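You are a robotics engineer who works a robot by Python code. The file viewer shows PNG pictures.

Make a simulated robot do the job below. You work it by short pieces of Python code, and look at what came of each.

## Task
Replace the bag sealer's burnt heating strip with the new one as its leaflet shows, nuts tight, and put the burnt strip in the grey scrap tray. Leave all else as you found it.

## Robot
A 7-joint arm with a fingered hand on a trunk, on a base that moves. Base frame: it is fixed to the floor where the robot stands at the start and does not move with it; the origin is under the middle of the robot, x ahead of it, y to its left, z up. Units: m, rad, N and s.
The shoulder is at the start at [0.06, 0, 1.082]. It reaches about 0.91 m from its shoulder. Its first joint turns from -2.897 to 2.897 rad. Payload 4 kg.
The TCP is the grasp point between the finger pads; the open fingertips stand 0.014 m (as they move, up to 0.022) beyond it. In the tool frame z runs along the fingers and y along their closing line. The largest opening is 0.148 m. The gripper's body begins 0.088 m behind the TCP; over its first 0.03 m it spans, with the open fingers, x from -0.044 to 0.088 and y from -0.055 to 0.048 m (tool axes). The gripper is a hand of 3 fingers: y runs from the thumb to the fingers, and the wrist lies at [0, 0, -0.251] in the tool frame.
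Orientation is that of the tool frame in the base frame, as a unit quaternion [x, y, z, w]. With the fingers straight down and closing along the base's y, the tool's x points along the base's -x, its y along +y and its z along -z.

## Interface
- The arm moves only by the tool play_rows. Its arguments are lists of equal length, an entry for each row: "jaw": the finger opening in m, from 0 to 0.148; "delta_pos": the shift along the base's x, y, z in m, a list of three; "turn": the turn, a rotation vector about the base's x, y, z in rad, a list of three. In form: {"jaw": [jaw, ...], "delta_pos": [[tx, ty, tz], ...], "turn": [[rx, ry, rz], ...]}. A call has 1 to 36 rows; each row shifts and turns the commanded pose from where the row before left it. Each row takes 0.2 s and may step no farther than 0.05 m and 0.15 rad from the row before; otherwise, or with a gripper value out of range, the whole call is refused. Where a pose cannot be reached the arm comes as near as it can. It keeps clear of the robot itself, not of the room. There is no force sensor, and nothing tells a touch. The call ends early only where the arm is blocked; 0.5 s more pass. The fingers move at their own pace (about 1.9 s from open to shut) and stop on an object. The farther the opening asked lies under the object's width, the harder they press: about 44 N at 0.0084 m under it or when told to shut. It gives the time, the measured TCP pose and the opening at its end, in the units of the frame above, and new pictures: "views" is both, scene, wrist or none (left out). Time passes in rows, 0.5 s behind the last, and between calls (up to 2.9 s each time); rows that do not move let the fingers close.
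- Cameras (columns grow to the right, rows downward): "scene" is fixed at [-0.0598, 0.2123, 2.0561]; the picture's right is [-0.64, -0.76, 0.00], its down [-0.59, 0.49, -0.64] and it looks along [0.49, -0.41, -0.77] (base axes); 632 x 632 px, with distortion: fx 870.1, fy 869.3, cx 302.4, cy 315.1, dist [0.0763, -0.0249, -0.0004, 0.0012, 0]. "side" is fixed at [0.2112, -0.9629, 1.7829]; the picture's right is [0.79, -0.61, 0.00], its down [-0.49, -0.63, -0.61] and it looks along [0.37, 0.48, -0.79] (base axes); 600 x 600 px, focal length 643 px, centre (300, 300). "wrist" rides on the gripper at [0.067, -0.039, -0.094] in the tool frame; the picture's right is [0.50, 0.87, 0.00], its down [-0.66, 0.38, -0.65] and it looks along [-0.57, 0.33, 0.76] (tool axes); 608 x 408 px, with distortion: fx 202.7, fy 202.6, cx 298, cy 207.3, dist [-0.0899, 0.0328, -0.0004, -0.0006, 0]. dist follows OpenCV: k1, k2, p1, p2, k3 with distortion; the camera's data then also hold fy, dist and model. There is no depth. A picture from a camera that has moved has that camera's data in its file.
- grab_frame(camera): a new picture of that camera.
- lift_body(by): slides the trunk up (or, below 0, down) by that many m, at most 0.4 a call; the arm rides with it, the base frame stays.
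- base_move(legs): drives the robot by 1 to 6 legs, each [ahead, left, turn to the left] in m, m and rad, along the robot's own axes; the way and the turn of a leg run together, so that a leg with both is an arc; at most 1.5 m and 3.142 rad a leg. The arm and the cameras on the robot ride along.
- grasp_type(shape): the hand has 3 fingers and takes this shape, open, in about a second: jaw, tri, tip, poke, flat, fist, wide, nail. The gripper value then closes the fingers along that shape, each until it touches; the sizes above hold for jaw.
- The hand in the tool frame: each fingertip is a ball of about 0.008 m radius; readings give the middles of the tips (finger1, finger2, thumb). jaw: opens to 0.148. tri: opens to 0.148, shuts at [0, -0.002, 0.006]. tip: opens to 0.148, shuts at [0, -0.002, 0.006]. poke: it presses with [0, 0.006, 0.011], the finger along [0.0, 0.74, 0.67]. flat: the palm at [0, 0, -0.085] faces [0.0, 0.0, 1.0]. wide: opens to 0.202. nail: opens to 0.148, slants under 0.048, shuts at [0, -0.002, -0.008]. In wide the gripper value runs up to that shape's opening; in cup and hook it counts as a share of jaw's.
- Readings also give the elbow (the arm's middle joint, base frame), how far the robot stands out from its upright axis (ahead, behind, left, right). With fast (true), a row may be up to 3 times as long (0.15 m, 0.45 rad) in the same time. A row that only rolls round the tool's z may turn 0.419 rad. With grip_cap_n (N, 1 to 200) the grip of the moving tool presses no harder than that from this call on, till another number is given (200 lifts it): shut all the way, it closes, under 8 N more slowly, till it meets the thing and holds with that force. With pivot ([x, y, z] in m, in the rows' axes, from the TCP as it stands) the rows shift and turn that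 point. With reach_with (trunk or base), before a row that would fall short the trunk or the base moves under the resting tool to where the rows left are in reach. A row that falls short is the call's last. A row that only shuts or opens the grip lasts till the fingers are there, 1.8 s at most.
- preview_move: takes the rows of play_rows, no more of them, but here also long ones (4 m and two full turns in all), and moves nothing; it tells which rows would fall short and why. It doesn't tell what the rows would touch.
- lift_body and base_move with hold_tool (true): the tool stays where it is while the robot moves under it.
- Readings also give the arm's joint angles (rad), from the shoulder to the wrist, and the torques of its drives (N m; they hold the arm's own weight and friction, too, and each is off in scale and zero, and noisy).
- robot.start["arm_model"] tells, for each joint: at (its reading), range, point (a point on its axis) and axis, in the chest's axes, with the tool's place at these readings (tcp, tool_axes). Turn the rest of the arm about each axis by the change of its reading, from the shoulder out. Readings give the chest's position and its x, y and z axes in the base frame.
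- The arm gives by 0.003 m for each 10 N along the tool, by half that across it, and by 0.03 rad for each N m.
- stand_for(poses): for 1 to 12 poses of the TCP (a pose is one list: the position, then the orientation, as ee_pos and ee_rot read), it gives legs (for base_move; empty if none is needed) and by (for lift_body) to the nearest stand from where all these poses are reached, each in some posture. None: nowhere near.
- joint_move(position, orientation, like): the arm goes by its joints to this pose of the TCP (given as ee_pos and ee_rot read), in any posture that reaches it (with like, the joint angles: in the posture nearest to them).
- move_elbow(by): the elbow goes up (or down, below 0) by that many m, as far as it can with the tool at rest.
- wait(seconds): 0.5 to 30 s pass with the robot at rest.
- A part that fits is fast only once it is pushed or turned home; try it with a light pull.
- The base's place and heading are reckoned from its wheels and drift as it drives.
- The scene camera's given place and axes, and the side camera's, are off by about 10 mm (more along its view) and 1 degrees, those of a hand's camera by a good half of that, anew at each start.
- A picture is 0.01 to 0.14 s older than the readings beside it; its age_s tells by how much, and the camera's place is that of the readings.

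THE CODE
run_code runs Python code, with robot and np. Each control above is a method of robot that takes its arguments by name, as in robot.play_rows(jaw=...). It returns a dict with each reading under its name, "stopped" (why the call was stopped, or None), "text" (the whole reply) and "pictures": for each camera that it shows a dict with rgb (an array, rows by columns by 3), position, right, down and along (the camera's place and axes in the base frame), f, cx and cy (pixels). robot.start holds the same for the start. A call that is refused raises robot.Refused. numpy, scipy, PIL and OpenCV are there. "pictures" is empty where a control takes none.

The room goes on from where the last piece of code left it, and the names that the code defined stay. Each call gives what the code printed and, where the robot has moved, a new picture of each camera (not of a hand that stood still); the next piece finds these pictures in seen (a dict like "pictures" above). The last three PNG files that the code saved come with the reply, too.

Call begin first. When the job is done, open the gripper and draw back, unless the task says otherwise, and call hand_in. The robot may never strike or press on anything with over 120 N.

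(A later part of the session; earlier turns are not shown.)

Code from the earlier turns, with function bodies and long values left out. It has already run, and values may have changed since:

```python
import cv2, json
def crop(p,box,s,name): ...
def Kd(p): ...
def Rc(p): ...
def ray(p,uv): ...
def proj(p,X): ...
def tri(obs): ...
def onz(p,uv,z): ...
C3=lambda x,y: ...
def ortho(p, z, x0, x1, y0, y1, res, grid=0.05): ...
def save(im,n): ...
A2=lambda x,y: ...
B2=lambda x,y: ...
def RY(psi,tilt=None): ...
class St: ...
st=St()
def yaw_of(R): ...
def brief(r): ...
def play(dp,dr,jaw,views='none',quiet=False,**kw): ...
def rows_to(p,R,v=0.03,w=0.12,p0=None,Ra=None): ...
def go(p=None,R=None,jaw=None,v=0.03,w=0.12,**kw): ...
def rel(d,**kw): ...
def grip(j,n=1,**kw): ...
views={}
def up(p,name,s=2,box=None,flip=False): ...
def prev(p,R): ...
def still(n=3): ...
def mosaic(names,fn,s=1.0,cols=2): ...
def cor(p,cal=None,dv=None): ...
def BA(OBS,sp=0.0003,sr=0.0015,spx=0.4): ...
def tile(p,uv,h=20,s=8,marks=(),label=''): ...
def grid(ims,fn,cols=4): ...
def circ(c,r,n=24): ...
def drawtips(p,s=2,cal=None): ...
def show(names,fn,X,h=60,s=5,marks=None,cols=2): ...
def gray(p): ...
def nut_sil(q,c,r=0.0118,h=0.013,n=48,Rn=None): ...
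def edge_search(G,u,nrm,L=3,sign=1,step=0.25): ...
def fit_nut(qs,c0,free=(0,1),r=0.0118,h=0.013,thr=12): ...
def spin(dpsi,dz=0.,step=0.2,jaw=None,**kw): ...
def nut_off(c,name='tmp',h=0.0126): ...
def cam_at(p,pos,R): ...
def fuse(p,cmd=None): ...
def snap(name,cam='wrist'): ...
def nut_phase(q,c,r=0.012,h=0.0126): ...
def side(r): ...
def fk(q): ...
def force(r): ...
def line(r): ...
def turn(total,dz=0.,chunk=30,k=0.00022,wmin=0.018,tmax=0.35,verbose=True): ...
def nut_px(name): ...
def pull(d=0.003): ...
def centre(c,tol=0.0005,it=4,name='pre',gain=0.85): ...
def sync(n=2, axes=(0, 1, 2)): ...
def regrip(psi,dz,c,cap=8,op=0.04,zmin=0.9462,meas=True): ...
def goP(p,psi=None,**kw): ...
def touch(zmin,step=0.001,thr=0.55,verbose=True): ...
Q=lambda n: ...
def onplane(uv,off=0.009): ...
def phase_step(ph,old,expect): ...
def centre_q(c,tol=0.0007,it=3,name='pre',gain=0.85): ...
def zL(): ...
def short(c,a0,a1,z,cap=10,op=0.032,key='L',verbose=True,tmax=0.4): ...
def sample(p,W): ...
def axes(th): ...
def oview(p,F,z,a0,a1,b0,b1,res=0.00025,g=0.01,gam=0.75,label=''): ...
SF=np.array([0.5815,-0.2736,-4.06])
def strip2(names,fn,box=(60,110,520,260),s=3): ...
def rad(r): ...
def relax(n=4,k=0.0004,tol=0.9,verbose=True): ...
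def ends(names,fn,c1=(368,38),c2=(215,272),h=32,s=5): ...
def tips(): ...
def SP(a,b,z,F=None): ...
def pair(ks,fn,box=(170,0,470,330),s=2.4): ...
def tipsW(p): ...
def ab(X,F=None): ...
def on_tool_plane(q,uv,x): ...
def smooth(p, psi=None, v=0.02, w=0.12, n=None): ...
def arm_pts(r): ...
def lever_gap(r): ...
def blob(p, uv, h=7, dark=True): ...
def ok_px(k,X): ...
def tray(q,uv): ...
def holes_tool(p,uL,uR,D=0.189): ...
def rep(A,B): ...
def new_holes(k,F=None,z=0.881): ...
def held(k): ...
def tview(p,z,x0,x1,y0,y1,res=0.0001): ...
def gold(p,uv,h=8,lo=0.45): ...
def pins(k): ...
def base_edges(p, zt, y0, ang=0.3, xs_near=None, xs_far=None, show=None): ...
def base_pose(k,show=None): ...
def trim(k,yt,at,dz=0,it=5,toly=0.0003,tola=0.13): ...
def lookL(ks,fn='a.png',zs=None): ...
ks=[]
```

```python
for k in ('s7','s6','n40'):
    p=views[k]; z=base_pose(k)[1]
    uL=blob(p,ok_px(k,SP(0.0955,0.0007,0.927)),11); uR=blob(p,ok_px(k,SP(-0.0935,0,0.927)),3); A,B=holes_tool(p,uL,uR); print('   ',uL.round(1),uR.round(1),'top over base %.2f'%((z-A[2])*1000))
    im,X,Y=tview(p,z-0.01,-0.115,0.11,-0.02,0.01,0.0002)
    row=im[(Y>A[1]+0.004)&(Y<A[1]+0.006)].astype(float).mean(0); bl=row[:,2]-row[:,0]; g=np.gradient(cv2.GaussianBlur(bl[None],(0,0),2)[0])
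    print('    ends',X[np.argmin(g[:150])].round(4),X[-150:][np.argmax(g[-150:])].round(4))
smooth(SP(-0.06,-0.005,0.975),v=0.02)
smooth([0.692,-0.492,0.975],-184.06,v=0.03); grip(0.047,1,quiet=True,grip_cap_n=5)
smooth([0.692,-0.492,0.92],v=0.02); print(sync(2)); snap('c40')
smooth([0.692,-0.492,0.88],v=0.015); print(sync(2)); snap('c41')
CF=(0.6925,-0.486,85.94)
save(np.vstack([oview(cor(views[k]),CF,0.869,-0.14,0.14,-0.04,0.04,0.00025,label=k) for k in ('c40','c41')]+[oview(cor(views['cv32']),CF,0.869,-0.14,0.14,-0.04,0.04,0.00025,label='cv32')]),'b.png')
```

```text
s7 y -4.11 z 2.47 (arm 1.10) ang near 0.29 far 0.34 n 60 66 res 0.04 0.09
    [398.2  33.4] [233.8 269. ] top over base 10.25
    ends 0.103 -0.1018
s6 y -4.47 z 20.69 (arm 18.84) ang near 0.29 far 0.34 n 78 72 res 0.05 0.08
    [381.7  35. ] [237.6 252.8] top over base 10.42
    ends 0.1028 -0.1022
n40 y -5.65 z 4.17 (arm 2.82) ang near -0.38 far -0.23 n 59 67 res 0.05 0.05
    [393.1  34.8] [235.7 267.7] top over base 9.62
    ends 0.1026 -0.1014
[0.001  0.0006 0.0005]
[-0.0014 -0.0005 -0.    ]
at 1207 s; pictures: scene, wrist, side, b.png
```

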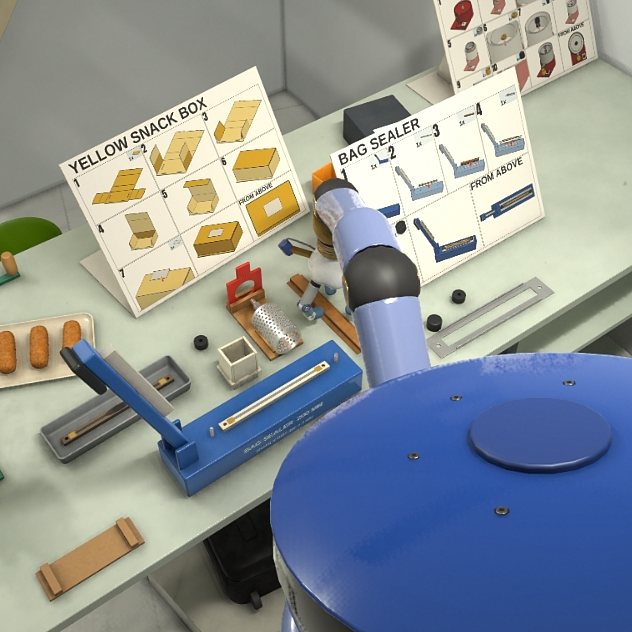

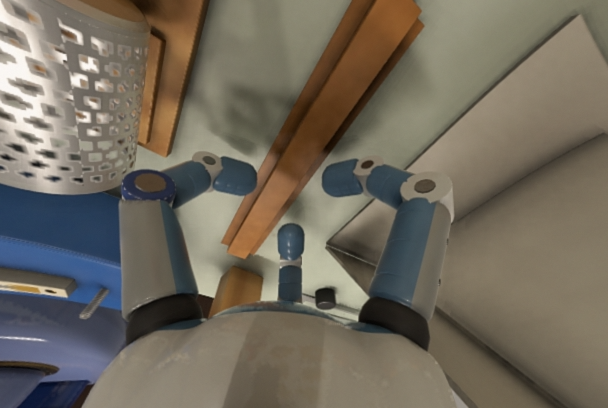

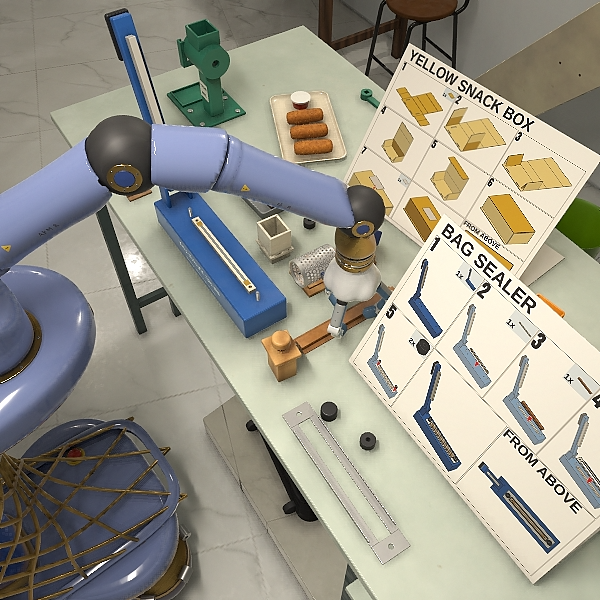

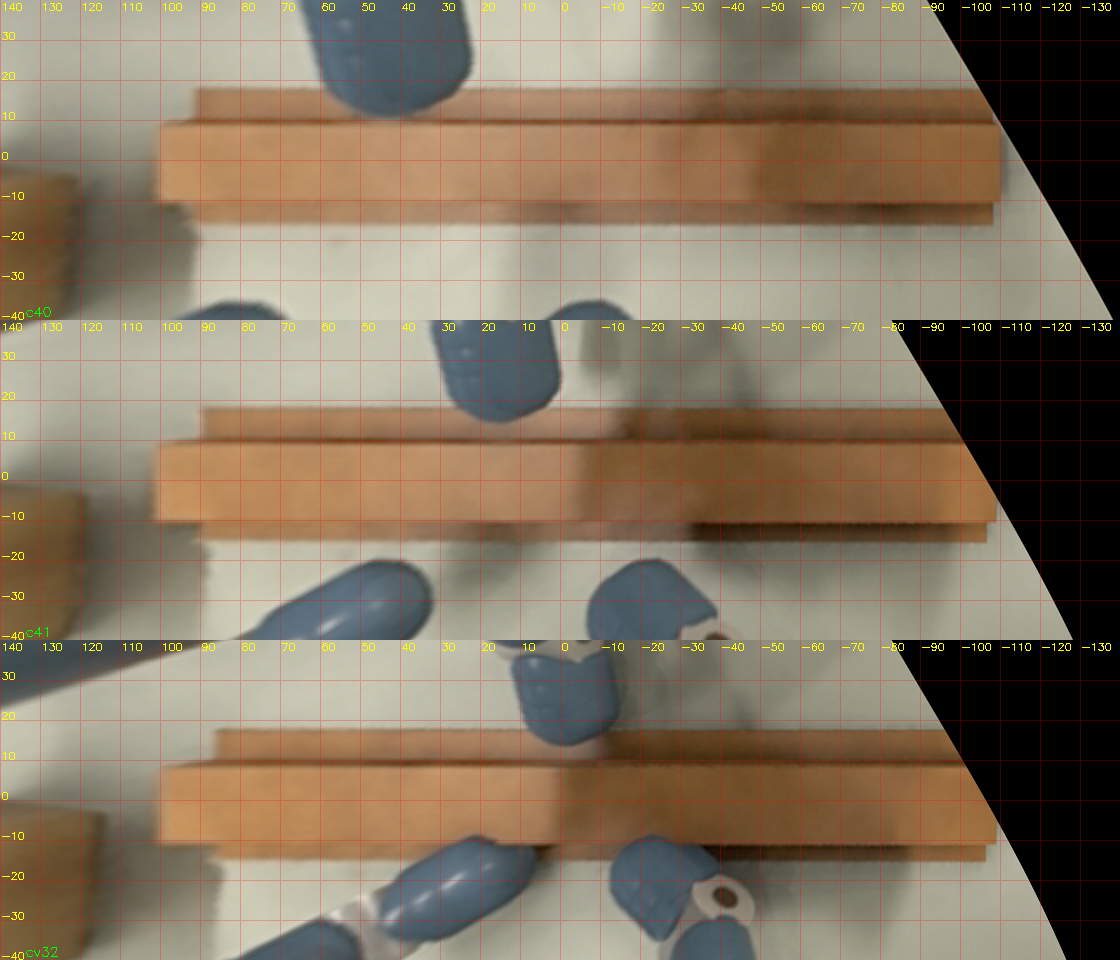

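```python
T=SP(-0.004,-0.0004-0.007,0.872,CF); go(T,v=0.005,quiet=True); print(sync(2)); go(T,quiet=True)
rel([0,0,-0.006],v=0.003,quiet=True); line(st.r); tips()
print(touch(0.857,step=0.001,thr=0.45)); tips(); snap('c42')
rel([0,0,0.0004],quiet=True); line(st.r)
grip(0.030,1,quiet=True,grip_cap_n=5); line(st.r); tips()
for i in range(3):
    still(4); line(st.r); tips()
snap('c43'); pair(['c42','c43','cv22'],'a.png',box=(200,90,420,290),s=2.2)
```

```text
[ 0.001   0.0004 -0.0004]
psi -184 cmd [ 0.696  -0.4937  0.866 ] err [0.  0.5 1.1] w 0.0481 tipz [-0.0075, -0.0073, -0.0085] F [-0.36  0.01  0.  ] t2,t4 -13.46 -4.35
    tips [[26.8, 15.9, -7.5], [-26.6, 16.8, -7.3], [0.1, -30.9, -8.5]]
psi -184 cmd [ 0.696  -0.4937  0.865 ] err [-0.2 -0.3 -0.5] w 0.0481 tipz [-0.0075, -0.0073, -0.0085] F [-0.34 -0.03 -0.01] t2,t4 -13.23 -4.21
psi -184 cmd [ 0.696  -0.4937  0.864 ] err [-0.4  1.   1.5] w 0.0481 tipz [-0.0075, -0.0073, -0.0085] F [-0.   -0.08  0.03] t2,t4 -12.93 -4.56
psi -184 cmd [ 0.696  -0.4937  0.863 ] err [-0.3  1.   2.1] w 0.0481 tipz [-0.0075, -0.0073, -0.0085] F [-0.45  0.09  0.01] t2,t4 -12.97 -4.64
psi -184 cmd [ 0.696  -0.4937  0.862 ] err [ 0.1 -0.4  1.8] w 0.0481 tipz [-0.0075, -0.0073, -0.0085] F [-0.26 -0.05  0.  ] t2,t4 -13.32 -4.53
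psi -184 cmd [ 0.696  -0.4937  0.861 ] err [-0.9 -0.3  1.4] w 0.0481 tipz [-0.0075, -0.0073, -0.0085] F [-0.13 -0.13  0.02] t2,t4 -13.28 -4.35
psi -184 cmd [ 0.696  -0.4937  0.86  ] err [-0.9 -0.4  2. ] w 0.0481 tipz [-0.0089, -0.0097, -0.0085] F [-0.19 -0.01  0.05] t2,t4 -12.35 -4.21
psi -184 cmd [ 0.696  -0.4937  0.859 ] err [-0.6 -0.8  2.8] w 0.0482 tipz [-0.0088, -0.008, -0.0085] F [-0.71 -0.47  0.  ] t2,t4 -11.78 -3.18
True
    tips [[27.1, 15.3, -8.8], [-26.4, 15.1, -8.0], [0.1, -30.9, -8.5]]
psi -184 cmd [ 0.696  -0.4937  0.8594] err [-0.5 -0.8  2.6] w 0.0482 tipz [-0.0082, -0.0093, -0.0085] F [-0.34 -0.24  0.01] t2,t4 -11.79 -3.77
psi -184 cmd [ 0.696  -0.4937  0.8594] err [-0.8  0.7  0.8] w 0.0311 tipz [-0.0106, -0.0098, -0.009] F [-0.03  0.02 -0.02] t2,t4 -12.94 -4.35
    tips [[17.6, 10.8, -10.6], [-17.9, 10.3, -9.8], [-0.2, -22.8, -9.0]]
psi -184 cmd [ 0.696  -0.4937  0.8594] err [-0.8  0.6  1.1] w 0.0292 tipz [-0.0087, -0.0081, -0.0091] F [-0.06 -0.02  0.  ] t2,t4 -12.81 -3.95
    tips [[18.4, 10.9, -8.7], [-18.3, 11.7, -8.1], [-0.6, -22.2, -9.1]]
psi -184 cmd [ 0.696  -0.4937  0.8594] err [-0.7 -0.4  2.1] w 0.0291 tipz [-0.0087, -0.0081, -0.0084] F [-0.17  0.24  0.01] t2,t4 -12.21 -3.86
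    tips [[18.4, 10.9, -8.7], [-18.3, 11.7, -8.1], [0.0, -21.7, -8.4]]
psi -184 cmd [ 0.696  -0.4937  0.8594] err [-0.7 -0.4  2.1] w 0.0291 tipz [-0.0087, -0.0081, -0.0084] F [-0.16  0.18  0.01] t2,t4 -12.3 -3.85
    tips [[18.4, 10.9, -8.7], [-18.3, 11.7, -8.1], [0.0, -21.7, -8.4]]
at 1218 s; pictures: scene, wrist, side, a.png
```

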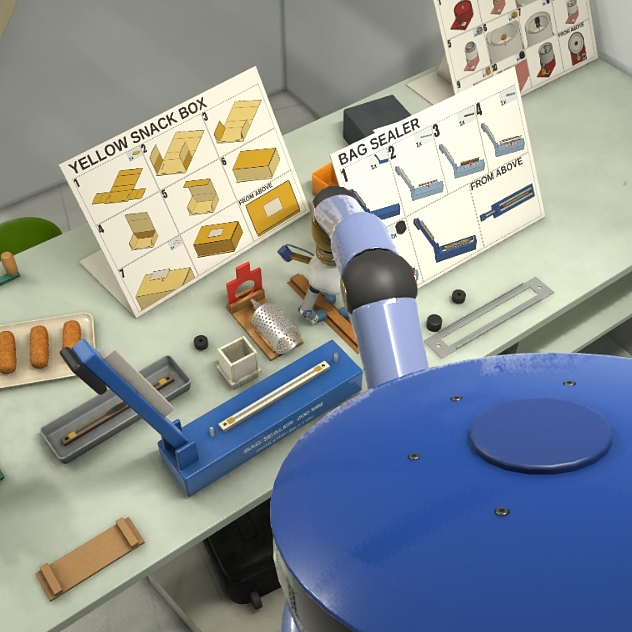

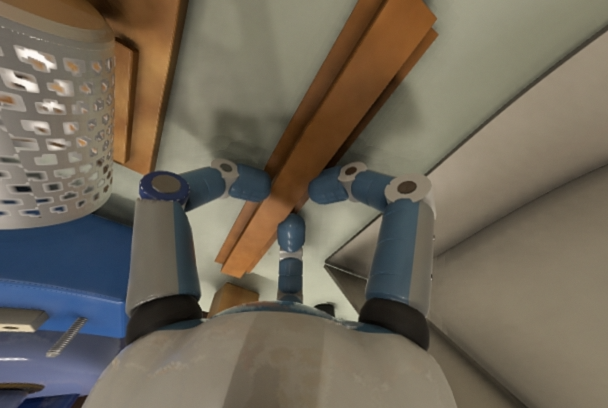

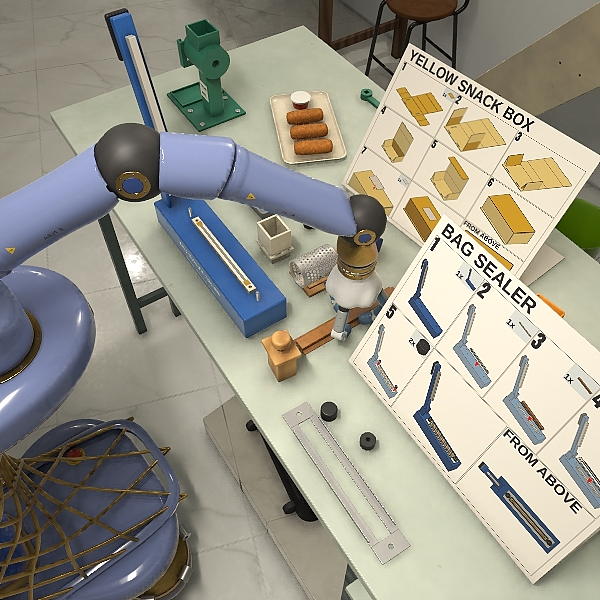

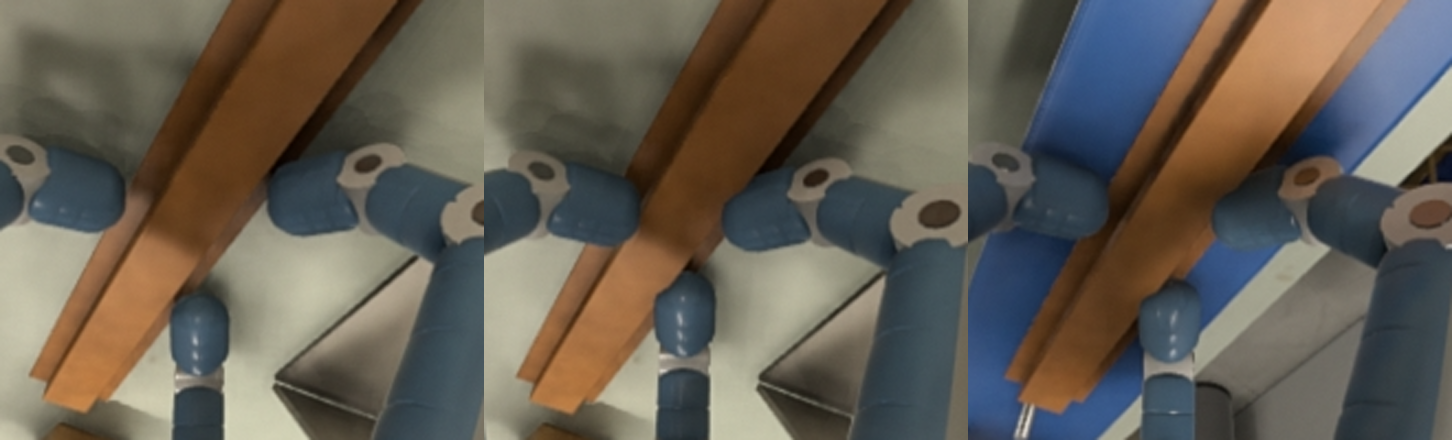

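```python
grip(0.026,1,quiet=True,grip_cap_n=5); line(st.r); tips()
for i in range(2):
    still(4); line(st.r); tips()
snap('c44'); relax(2)
for i in range(3):
    rel([0,0,0.002 if i<2 else 0.004],v=0.002,quiet=True); line(st.r); tips(); snap('c4%d'%(5+i))
ks=['c42','c44','c46','c47']
grid([tile(views[k],(415,35),36,4,label=k) for k in ks]+[tile(views[k],(240,265),36,4,label=k) for k in ks]+[tile(views[k],(288,195),36,4,label=k) for k in ks],'a.png',4)
```

```text
psi -184 cmd [ 0.696  -0.4937  0.8594] err [-0.8 -0.4  1.8] w 0.0269 tipz [-0.01, -0.0104, -0.0086] F [-0.1   0.28  0.  ] t2,t4 -12.57 -3.97
    tips [[14.9, 11.3, -10.0], [-15.8, 11.4, -10.4], [-0.4, -22.3, -8.6]]
psi -184 cmd [ 0.696  -0.4937  0.8594] err [-0.8 -0.6  1.8] w 0.0273 tipz [-0.0088, -0.009, -0.0086] F [-0.05 -0.15  0.01] t2,t4 -12.19 -3.96
    tips [[16.3, 11.5, -8.8], [-17.5, 9.8, -9.0], [-0.4, -22.3, -8.6]]
psi -184 cmd [ 0.696  -0.4937  0.8594] err [-0.8 -0.5  2. ] w 0.0267 tipz [-0.0094, -0.009, -0.0086] F [ 0.07 -0.39  0.01] t2,t4 -12.37 -3.82
    tips [[16.8, 10.6, -9.4], [-17.5, 9.8, -9.0], [-0.4, -22.3, -8.6]]
psi -184 cmd [ 0.696  -0.4937  0.8614] err [-0.7 -1.3 -0.5] w 0.0266 tipz [-0.0091, -0.009, -0.0089] F [-0.41  0.15  0.02] t2,t4 -13.66 -4.34
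    tips [[17.2, 9.9, -9.1], [-17.5, 9.8, -9.0], [0.6, -22.3, -8.9]]
psi -184 cmd [ 0.696  -0.4937  0.8634] err [ 0.7 -1.1  0.8] w 0.0264 tipz [-0.0091, -0.009, -0.0089] F [-0.11  0.04  0.01] t2,t4 -13.37 -4.53
    tips [[17.2, 9.9, -9.1], [-17.5, 9.8, -9.0], [0.6, -22.3, -8.9]]
psi -184 cmd [ 0.696  -0.4937  0.8674] err [-0.5 -0.4  2.1] w 0.0267 tipz [-0.0092, -0.009, -0.0089] F [ 0.09 -0.22 -0.  ] t2,t4 -13.12 -4.71
    tips [[16.8, 10.4, -9.2], [-16.3, 10.4, -9.0], [0.6, -22.3, -8.9]]
at 1224 s; pictures: scene, wrist, side, a.png
```

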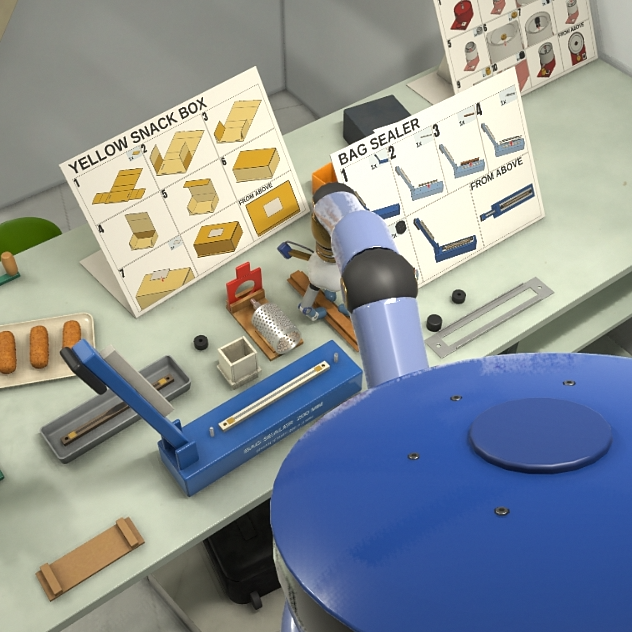

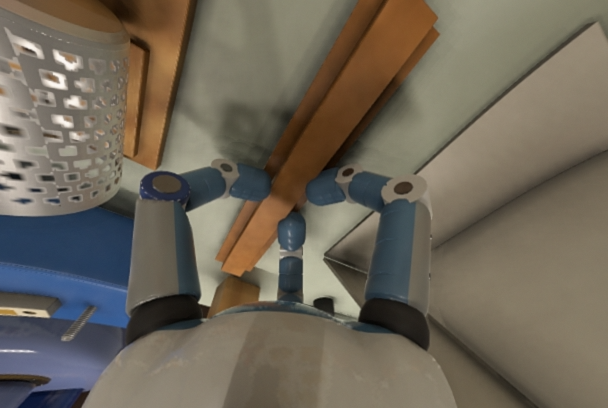

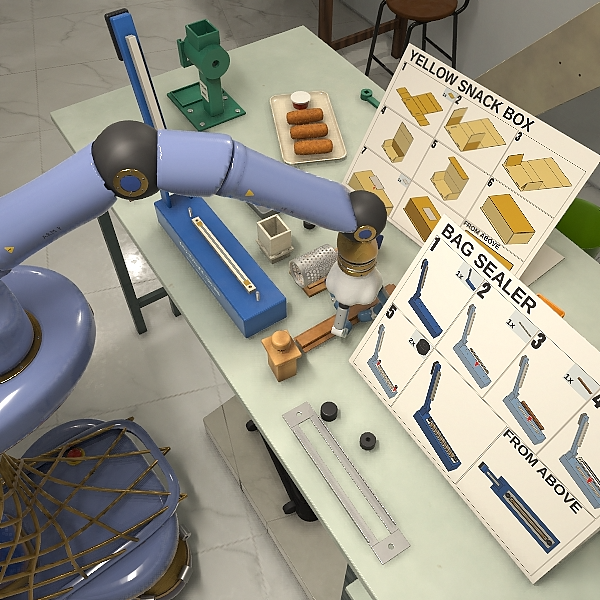

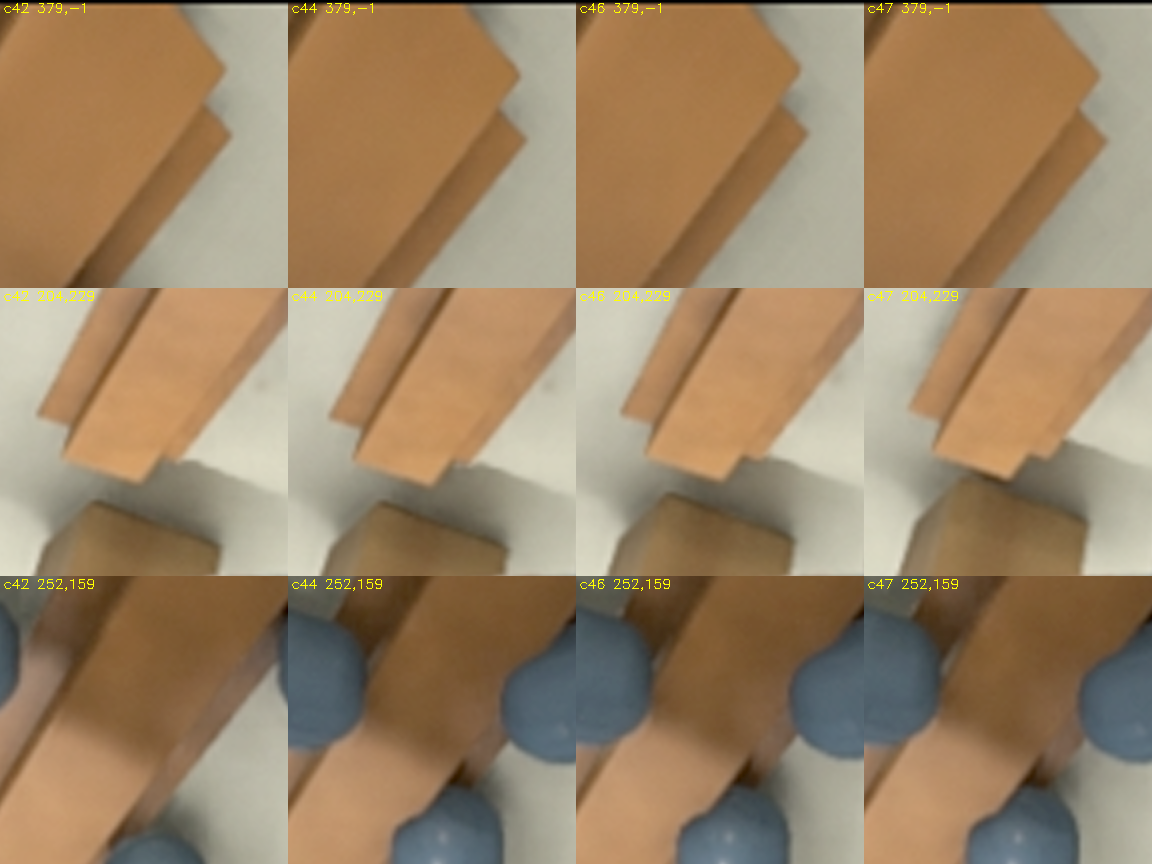

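```python
def track(k0,k1,pts=((437,22),(224,270)),h=14):
    out=[]
    for (u,v) in pts:
        def m(k):
            f=views[k]['rgb'].astype(np.float32); return np.clip(((f[...,0]-f[...,2])/(f.sum(2)+10)-0.1)/0.1,0,1)
        a=m(k0)[max(0,v-h):v+h,u-h:u+h]; b=m(k1)[max(0,v-h):v+h,u-h:u+h]
        W=np.eye(2,3,dtype=np.float32)
        try: cv2.findTransformECC(a,b,W,cv2.MOTION_TRANSLATION,(3,50,1e-4),None,3); out.append(W[:,2].round(2).tolist())
        except Exception: out.append(None)
    print('  shift',k0,k1,out)
rel([0,0,0.008],v=0.003,quiet=True); snap('c48'); tips(); track('c47','c48')
rel([0,0,0.008],v=0.003,quiet=True); snap('c49'); tips(); track('c47','c49')
still(15); snap('c50'); tips(); track('c47','c50')
ks=['c47','c48','c49','c50']
grid([tile(views[k],(415,35),36,4,label=k) for k in ks]+[tile(views[k],(240,265),36,4,label=k) for k in ks]+[tile(views[k],(288,195),36,4,label=k) for k in ks],'a.png',4)
```

```text
tips [[16.8, 10.4, -9.2], [-16.3, 10.4, -9.0], [0.6, -22.3, -8.9]]
  shift c47 c48 [[-0.14000000059604645, 0.18000000715255737], [-1.0099999904632568, -0.949999988079071]]
    tips [[16.8, 10.4, -9.2], [-16.3, 10.4, -9.0], [0.6, -22.3, -8.9]]
  shift c47 c49 [[-0.6600000262260437, -1.0700000524520874], [-0.6399999856948853, -0.8799999952316284]]
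    tips [[16.8, 10.4, -9.2], [-16.3, 10.4, -9.0], [0.6, -22.3, -8.9]]
  shift c47 c50 [[-0.7099999785423279, -0.8899999856948853], [-0.7699999809265137, -0.8999999761581421]]
at 1229 s; pictures: scene, wrist, side, a.png
```

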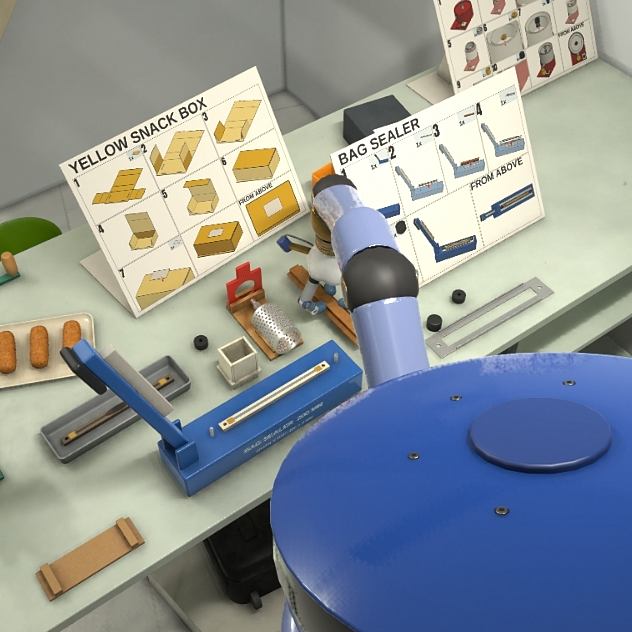

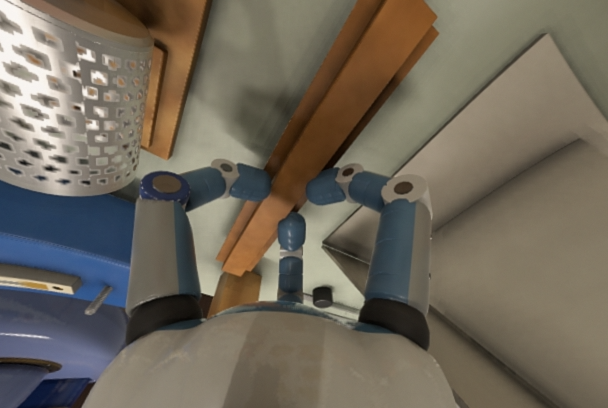

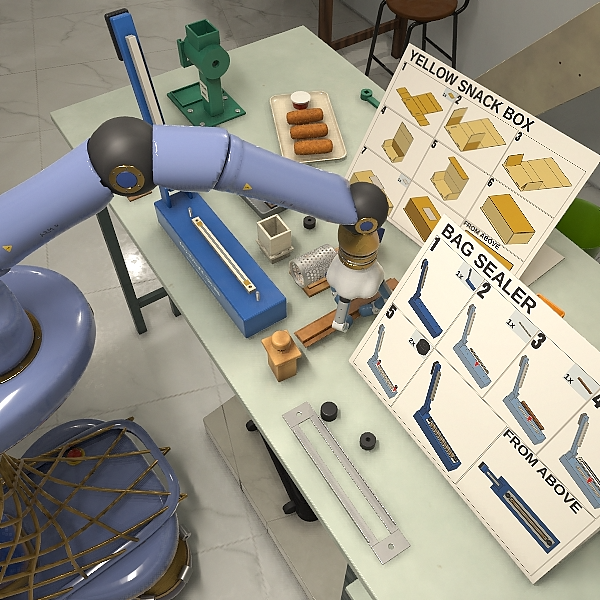

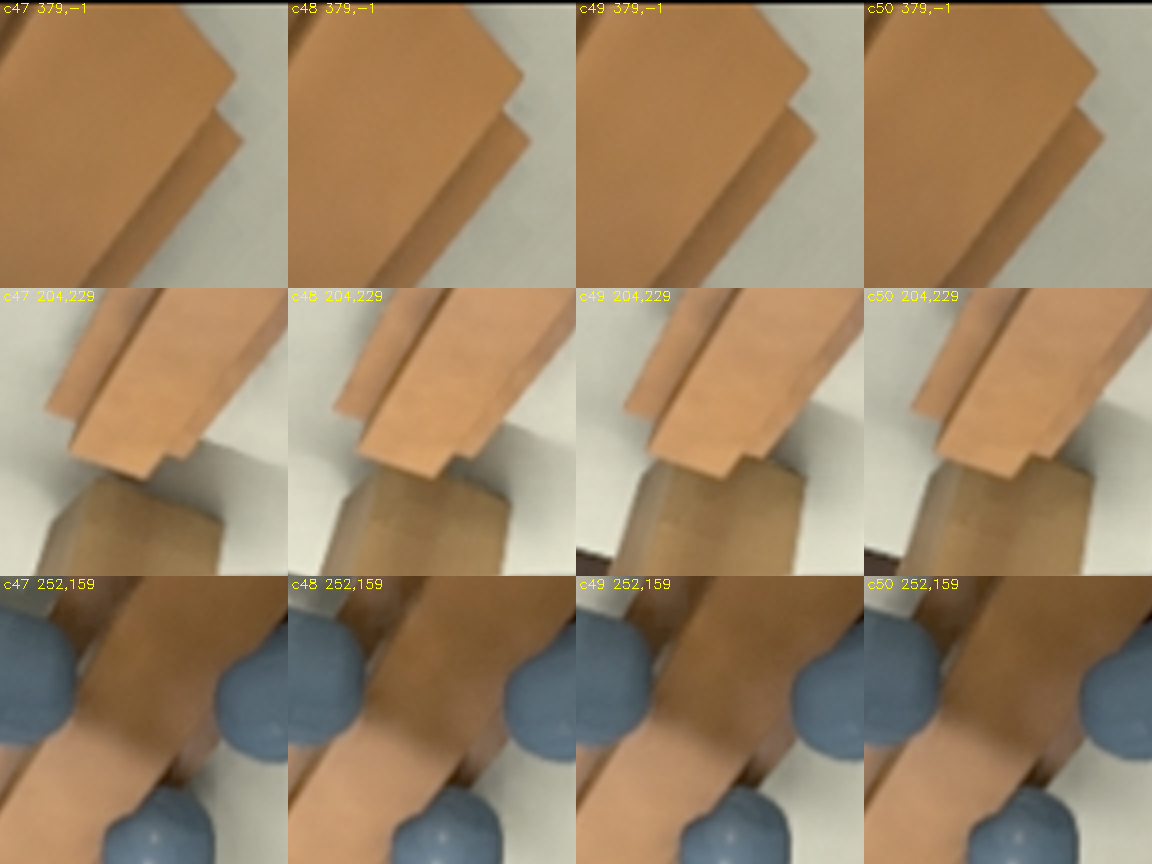

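```python
smooth([0.692,-0.492,0.968],v=0.015); snap('c51'); track('c50','c51')
smooth([0.61,-0.39,0.968],-240,v=0.022); snap('c52'); track('c50','c52')
smooth(SP(0.0005,-0.0055,0.968),-274.36,v=0.022); 
smooth(SP(0.0005,-0.0055,0.950),v=0.01); print(sync(2)); go(SP(0.0005,-0.0055,0.950),quiet=True); snap('c53'); track('c50','c53'); tips()
sh=[]; base_pose('c53',sh); base_pose('cv28'); base_pose('cv22'); base_pose('cv21')
im,X,Y=tview(views['c53'],-0.007,-0.125,0.125,-0.03,0.02,0.0002)
def ruler(im,X,Y,g=0.005):
    im=im.copy(); ov=im.copy(); res=X[0]-X[1]
    for x in np.arange(np.ceil(X[-1]/g)*g,X[0],g):
        c=int(round((X[0]-x)/res)); cv2.line(ov,(c,0),(c,im.shape[0]),(255,0,0),1)
        if round(x/g)%2==0:
            for o in (im,ov): cv2.putText(o,'%.0f'%(x*1000),(c+1,10),0,0.35,(255,255,0),1)
    for y in np.arange(np.ceil(Y[-1]/g)*g,Y[0],g):
        c=int(round((Y[0]-y)/res)); cv2.line(ov,(0,c),(im.shape[1],c),(255,0,0),1)
        for o in (im,ov): cv2.putText(o,'%.0f'%(y*1000),(1,c-1),0,0.35,(255,255,0),1)
    return cv2.addWeighted(im,0.8,ov,0.2,0)
save(np.vstack([ruler(*tview(views[k],-0.007,-0.125,0.125,-0.03,0.02,0.0002)) for k in ('c53','c42','cv21')]),'a.png'); save(sh[0],'b.png')
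```

```text
shift c50 c51 [[0.009999999776482582, 0.019999999552965164], None]
  shift c50 c52 [[-0.44999998807907104, 0.03999999910593033], [-1.600000023841858, -2.5]]
[-0.0008 -0.0012  0.001 ]
  shift c50 c53 [[-1.9199999570846558, 0.14000000059604645], [-0.7799999713897705, -3.4100000858306885]]
    tips [[16.8, 10.4, -9.2], [-16.3, 10.4, -9.0], [0.6, -22.3, -8.9]]
c53 y -4.72 z 32.49 (arm 31.09) ang near 0.29 far 0.26 n 68 35 res 0.06 0.09
cv28 y -6.00 z 27.12 (arm 25.76) ang near 0.46 far 0.45 n 78 55 res 0.06 0.08
cv22 y -5.69 z 2.97 (arm 1.25) ang near 0.48 far 0.40 n 59 64 res 0.05 0.06
cv21 y -6.26 z 4.28 (arm 2.03) ang near 0.47 far 0.43 n 52 71 res 0.06 0.07
at 1239 s; pictures: scene, wrist, side, a.png, b.png
```

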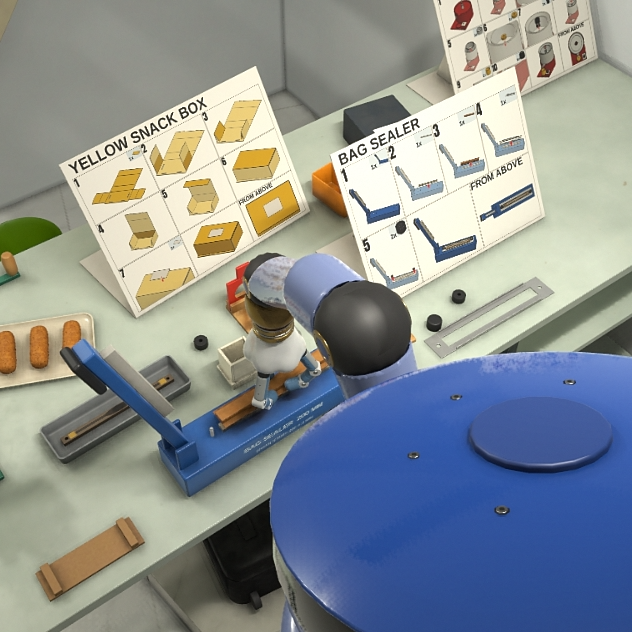

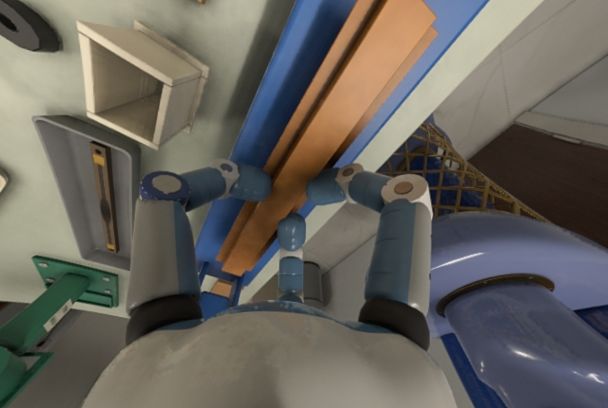

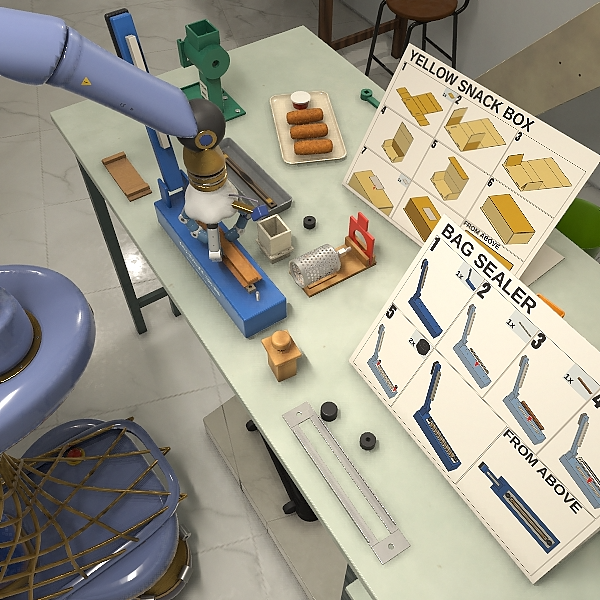

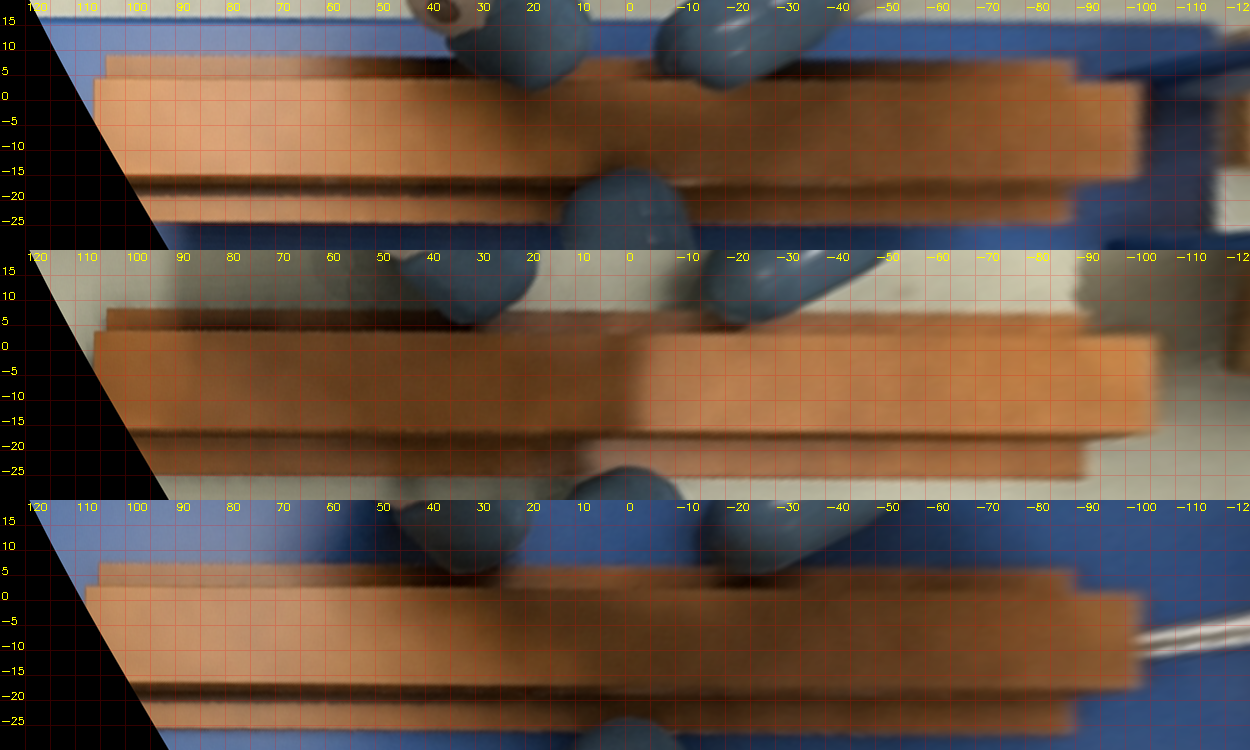

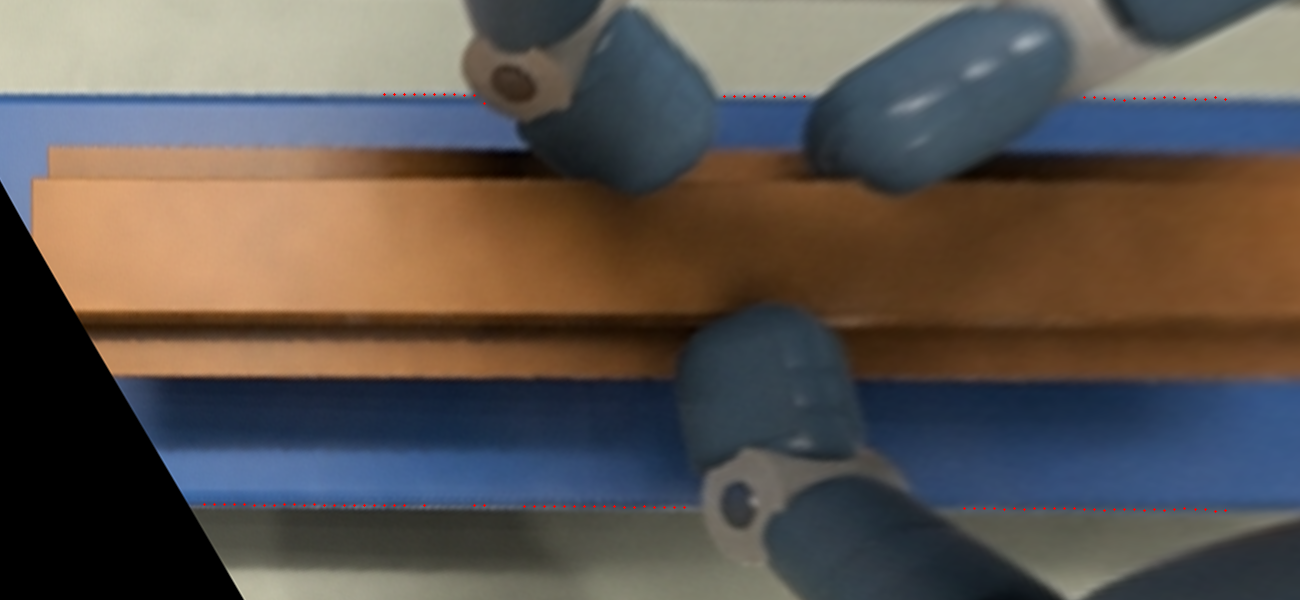

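```python
go(SP(0.001,-0.0062,0.936),v=0.005,quiet=True); print(sync(2,(1,))); T=SP(0.001,-0.0062,0.936); go([st.p[0],T[1],st.p[2]],quiet=True)
print(trim('c54',-0.0058,0.23)); rel([0,0,-0.004],v=0.002,quiet=True); print(trim('c55',-0.0058,0.23)); line(st.r)
print(ab(views['c55']['ee_pos'])*1000)
save(np.vstack([ruler(*tview(views[k],-0.007,-0.125,0.125,-0.03,0.02,0.0002)) for k in ('c53','c55')]),'a.png')
```

```text
[ 0.0021  0.0008 -0.0005]
c54 y -5.17 z 17.23 (arm 16.01) ang near 0.33 far 0.23 n 58 41 res 0.07 0.07
c54 y -5.36 z 17.15 (arm 16.07) ang near 0.32 far 0.26 n 62 40 res 0.05 0.11
c54 y -5.74 z 17.49 (arm 16.68) ang near 0.30 far 0.23 n 62 42 res 0.06 0.07
True
c55 y -5.98 z 14.19 (arm 12.60) ang near 0.32 far 0.22 n 55 42 res 0.04 0.05
True
psi -274 cmd [ 0.5745 -0.2721  0.932 ] err [ 0.5  1.5 -0.8] w 0.0266 tipz [-0.0092, -0.009, -0.0089] F [-0.52  0.04 -0.02] t2,t4 -8.18 -3.7
[[  1.9576  -6.7037 931.563 ]]
at 1242 s; pictures: scene, wrist, side, a.png
```

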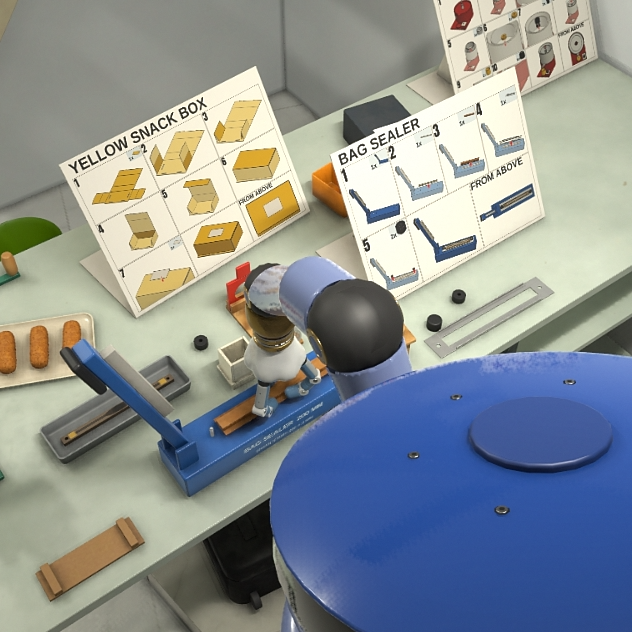

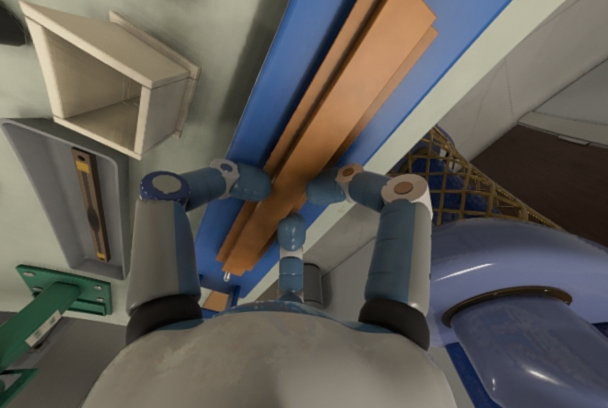

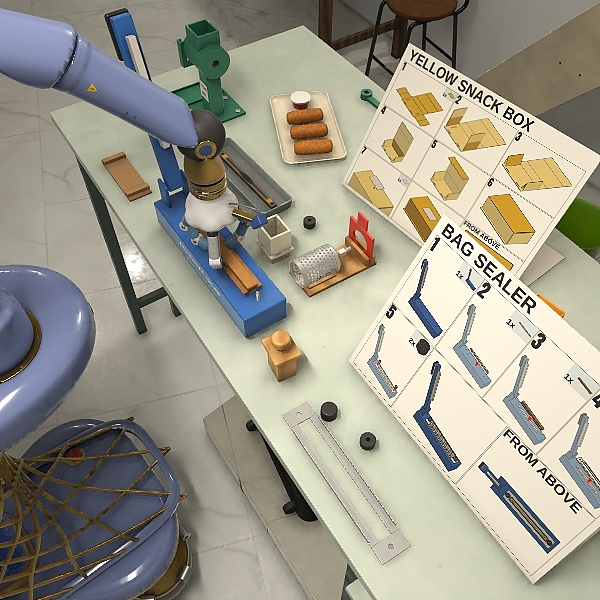

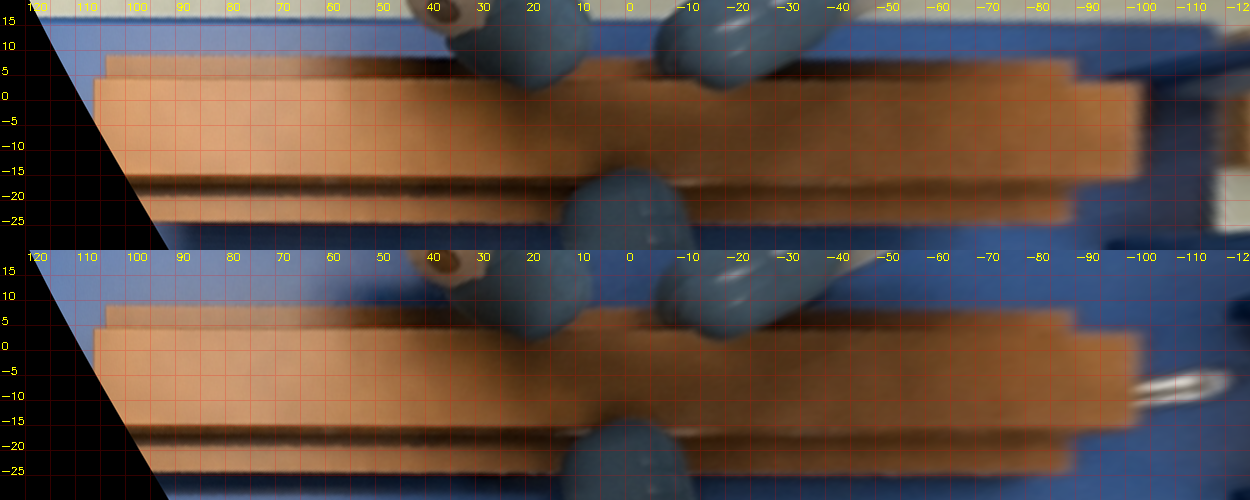

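```python
rel([0,-0.0005,0],quiet=True)
ks=[]
for i in range(10):
    rel([0,0,-0.0015 if i<5 else -0.001],quiet=True); line(st.r); k='c6%d'%i; p=snap(k); ks.append(k); z=base_pose(k)[1]
    if z<0.003 or np.hypot(*force(st.r)[:2])>2.5 or st.r['joint torques'][3]>-3.15: break
print(ab(views[k]['ee_pos'])*1000)
save(np.vstack([ruler(*tview(views[k],-0.007,-0.125,0.125,-0.03,0.02,0.0002)) for k in (ks[0],ks[len(ks)//2],ks[-1])]),'a.png')
```

```text
psi -274 cmd [ 0.5745 -0.2726  0.9305] err [ 0.3 -0.5 -0.4] w 0.0267 tipz [-0.0092, -0.009, -0.0089] F [-0.31  0.52  0.07] t2,t4 -8.28 -3.56
c60 y -5.87 z 12.19 (arm 11.05) ang near 0.30 far 0.26 n 57 45 res 0.06 0.05
psi -274 cmd [ 0.5745 -0.2726  0.929 ] err [ 2.1  1.2 -1.7] w 0.0267 tipz [-0.0092, -0.009, -0.0089] F [-0.31  0.18 -0.01] t2,t4 -7.74 -3.67
c61 y -6.00 z 11.18 (arm 9.31) ang near 0.33 far 0.25 n 55 47 res 0.06 0.07
psi -274 cmd [ 0.5745 -0.2726  0.9275] err [ 2.3  0.4 -0.6] w 0.0267 tipz [-0.0092, -0.009, -0.0089] F [-0.35  0.18  0.  ] t2,t4 -7.82 -3.7
c62 y -6.03 z 9.85 (arm 7.79) ang near 0.33 far 0.24 n 52 52 res 0.05 0.07
psi -274 cmd [ 0.5745 -0.2726  0.926 ] err [ 2.4 -0.6 -0.4] w 0.0267 tipz [-0.0092, -0.009, -0.0089] F [-0.66 -0.22 -0.05] t2,t4 -8.3 -3.65
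c63 y -5.31 z 8.79 (arm 6.91) ang near 0.33 far 0.25 n 54 53 res 0.05 0.05
psi -274 cmd [ 0.5745 -0.2726  0.9245] err [ 1.8  0.7 -0. ] w 0.0267 tipz [-0.0092, -0.009, -0.0089] F [0.27 0.64 0.06] t2,t4 -8.37 -4.03
c64 y -5.46 z 6.91 (arm 5.66) ang near 0.32 far 0.22 n 54 54 res 0.05 0.09
psi -274 cmd [ 0.5745 -0.2726  0.9235] err [1.9 0.7 1.1] w 0.0267 tipz [-0.0092, -0.009, -0.0089] F [-0.7  -0.33 -0.05] t2,t4 -7.74 -3.54
c65 y -5.48 z 7.26 (arm 5.39) ang near 0.32 far 0.23 n 54 59 res 0.04 0.05
psi -274 cmd [ 0.5745 -0.2726  0.9225] err [ 0.1  0.2 -0.1] w 0.0267 tipz [-0.0092, -0.009, -0.0089] F [-0.18  0.42  0.04] t2,t4 -8.25 -3.62
c66 y -5.59 z 5.15 (arm 3.55) ang near 0.33 far 0.22 n 51 59 res 0.05 0.04
psi -274 cmd [ 0.5745 -0.2726  0.9215] err [0.1 0.3 0.7] w 0.0267 tipz [-0.0092, -0.009, -0.0089] F [-0.71 -0.36 -0.03] t2,t4 -7.78 -3.92
c67 y -6.07 z 4.78 (arm 3.09) ang near 0.32 far 0.22 n 49 62 res 0.04 0.06
psi -274 cmd [ 0.5745 -0.2726  0.9205] err [2.2 0.4 0.2] w 0.0268 tipz [-0.0092, -0.009, -0.0089] F [-0.69 -0.08 -0.02] t2,t4 -6.93 -3.36
c68 y -5.70 z 3.59 (arm 2.23) ang near 0.31 far 0.23 n 50 63 res 0.04 0.07
psi -274 cmd [ 0.5745 -0.2726  0.9195] err [ 1.2  0.7 -0. ] w 0.0267 tipz [-0.0084, -0.0088, -0.0094] F [-0.72  0.88  0.03] t2,t4 -6.79 -2.76
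c69 y -5.27 z 3.01 (arm 0.65) ang near 0.32 far 0.26 n 48 64 res 0.04 0.05
[[  0.825   -6.0508 919.6055]]
at 1248 s; pictures: scene, wrist, side, a.png
```

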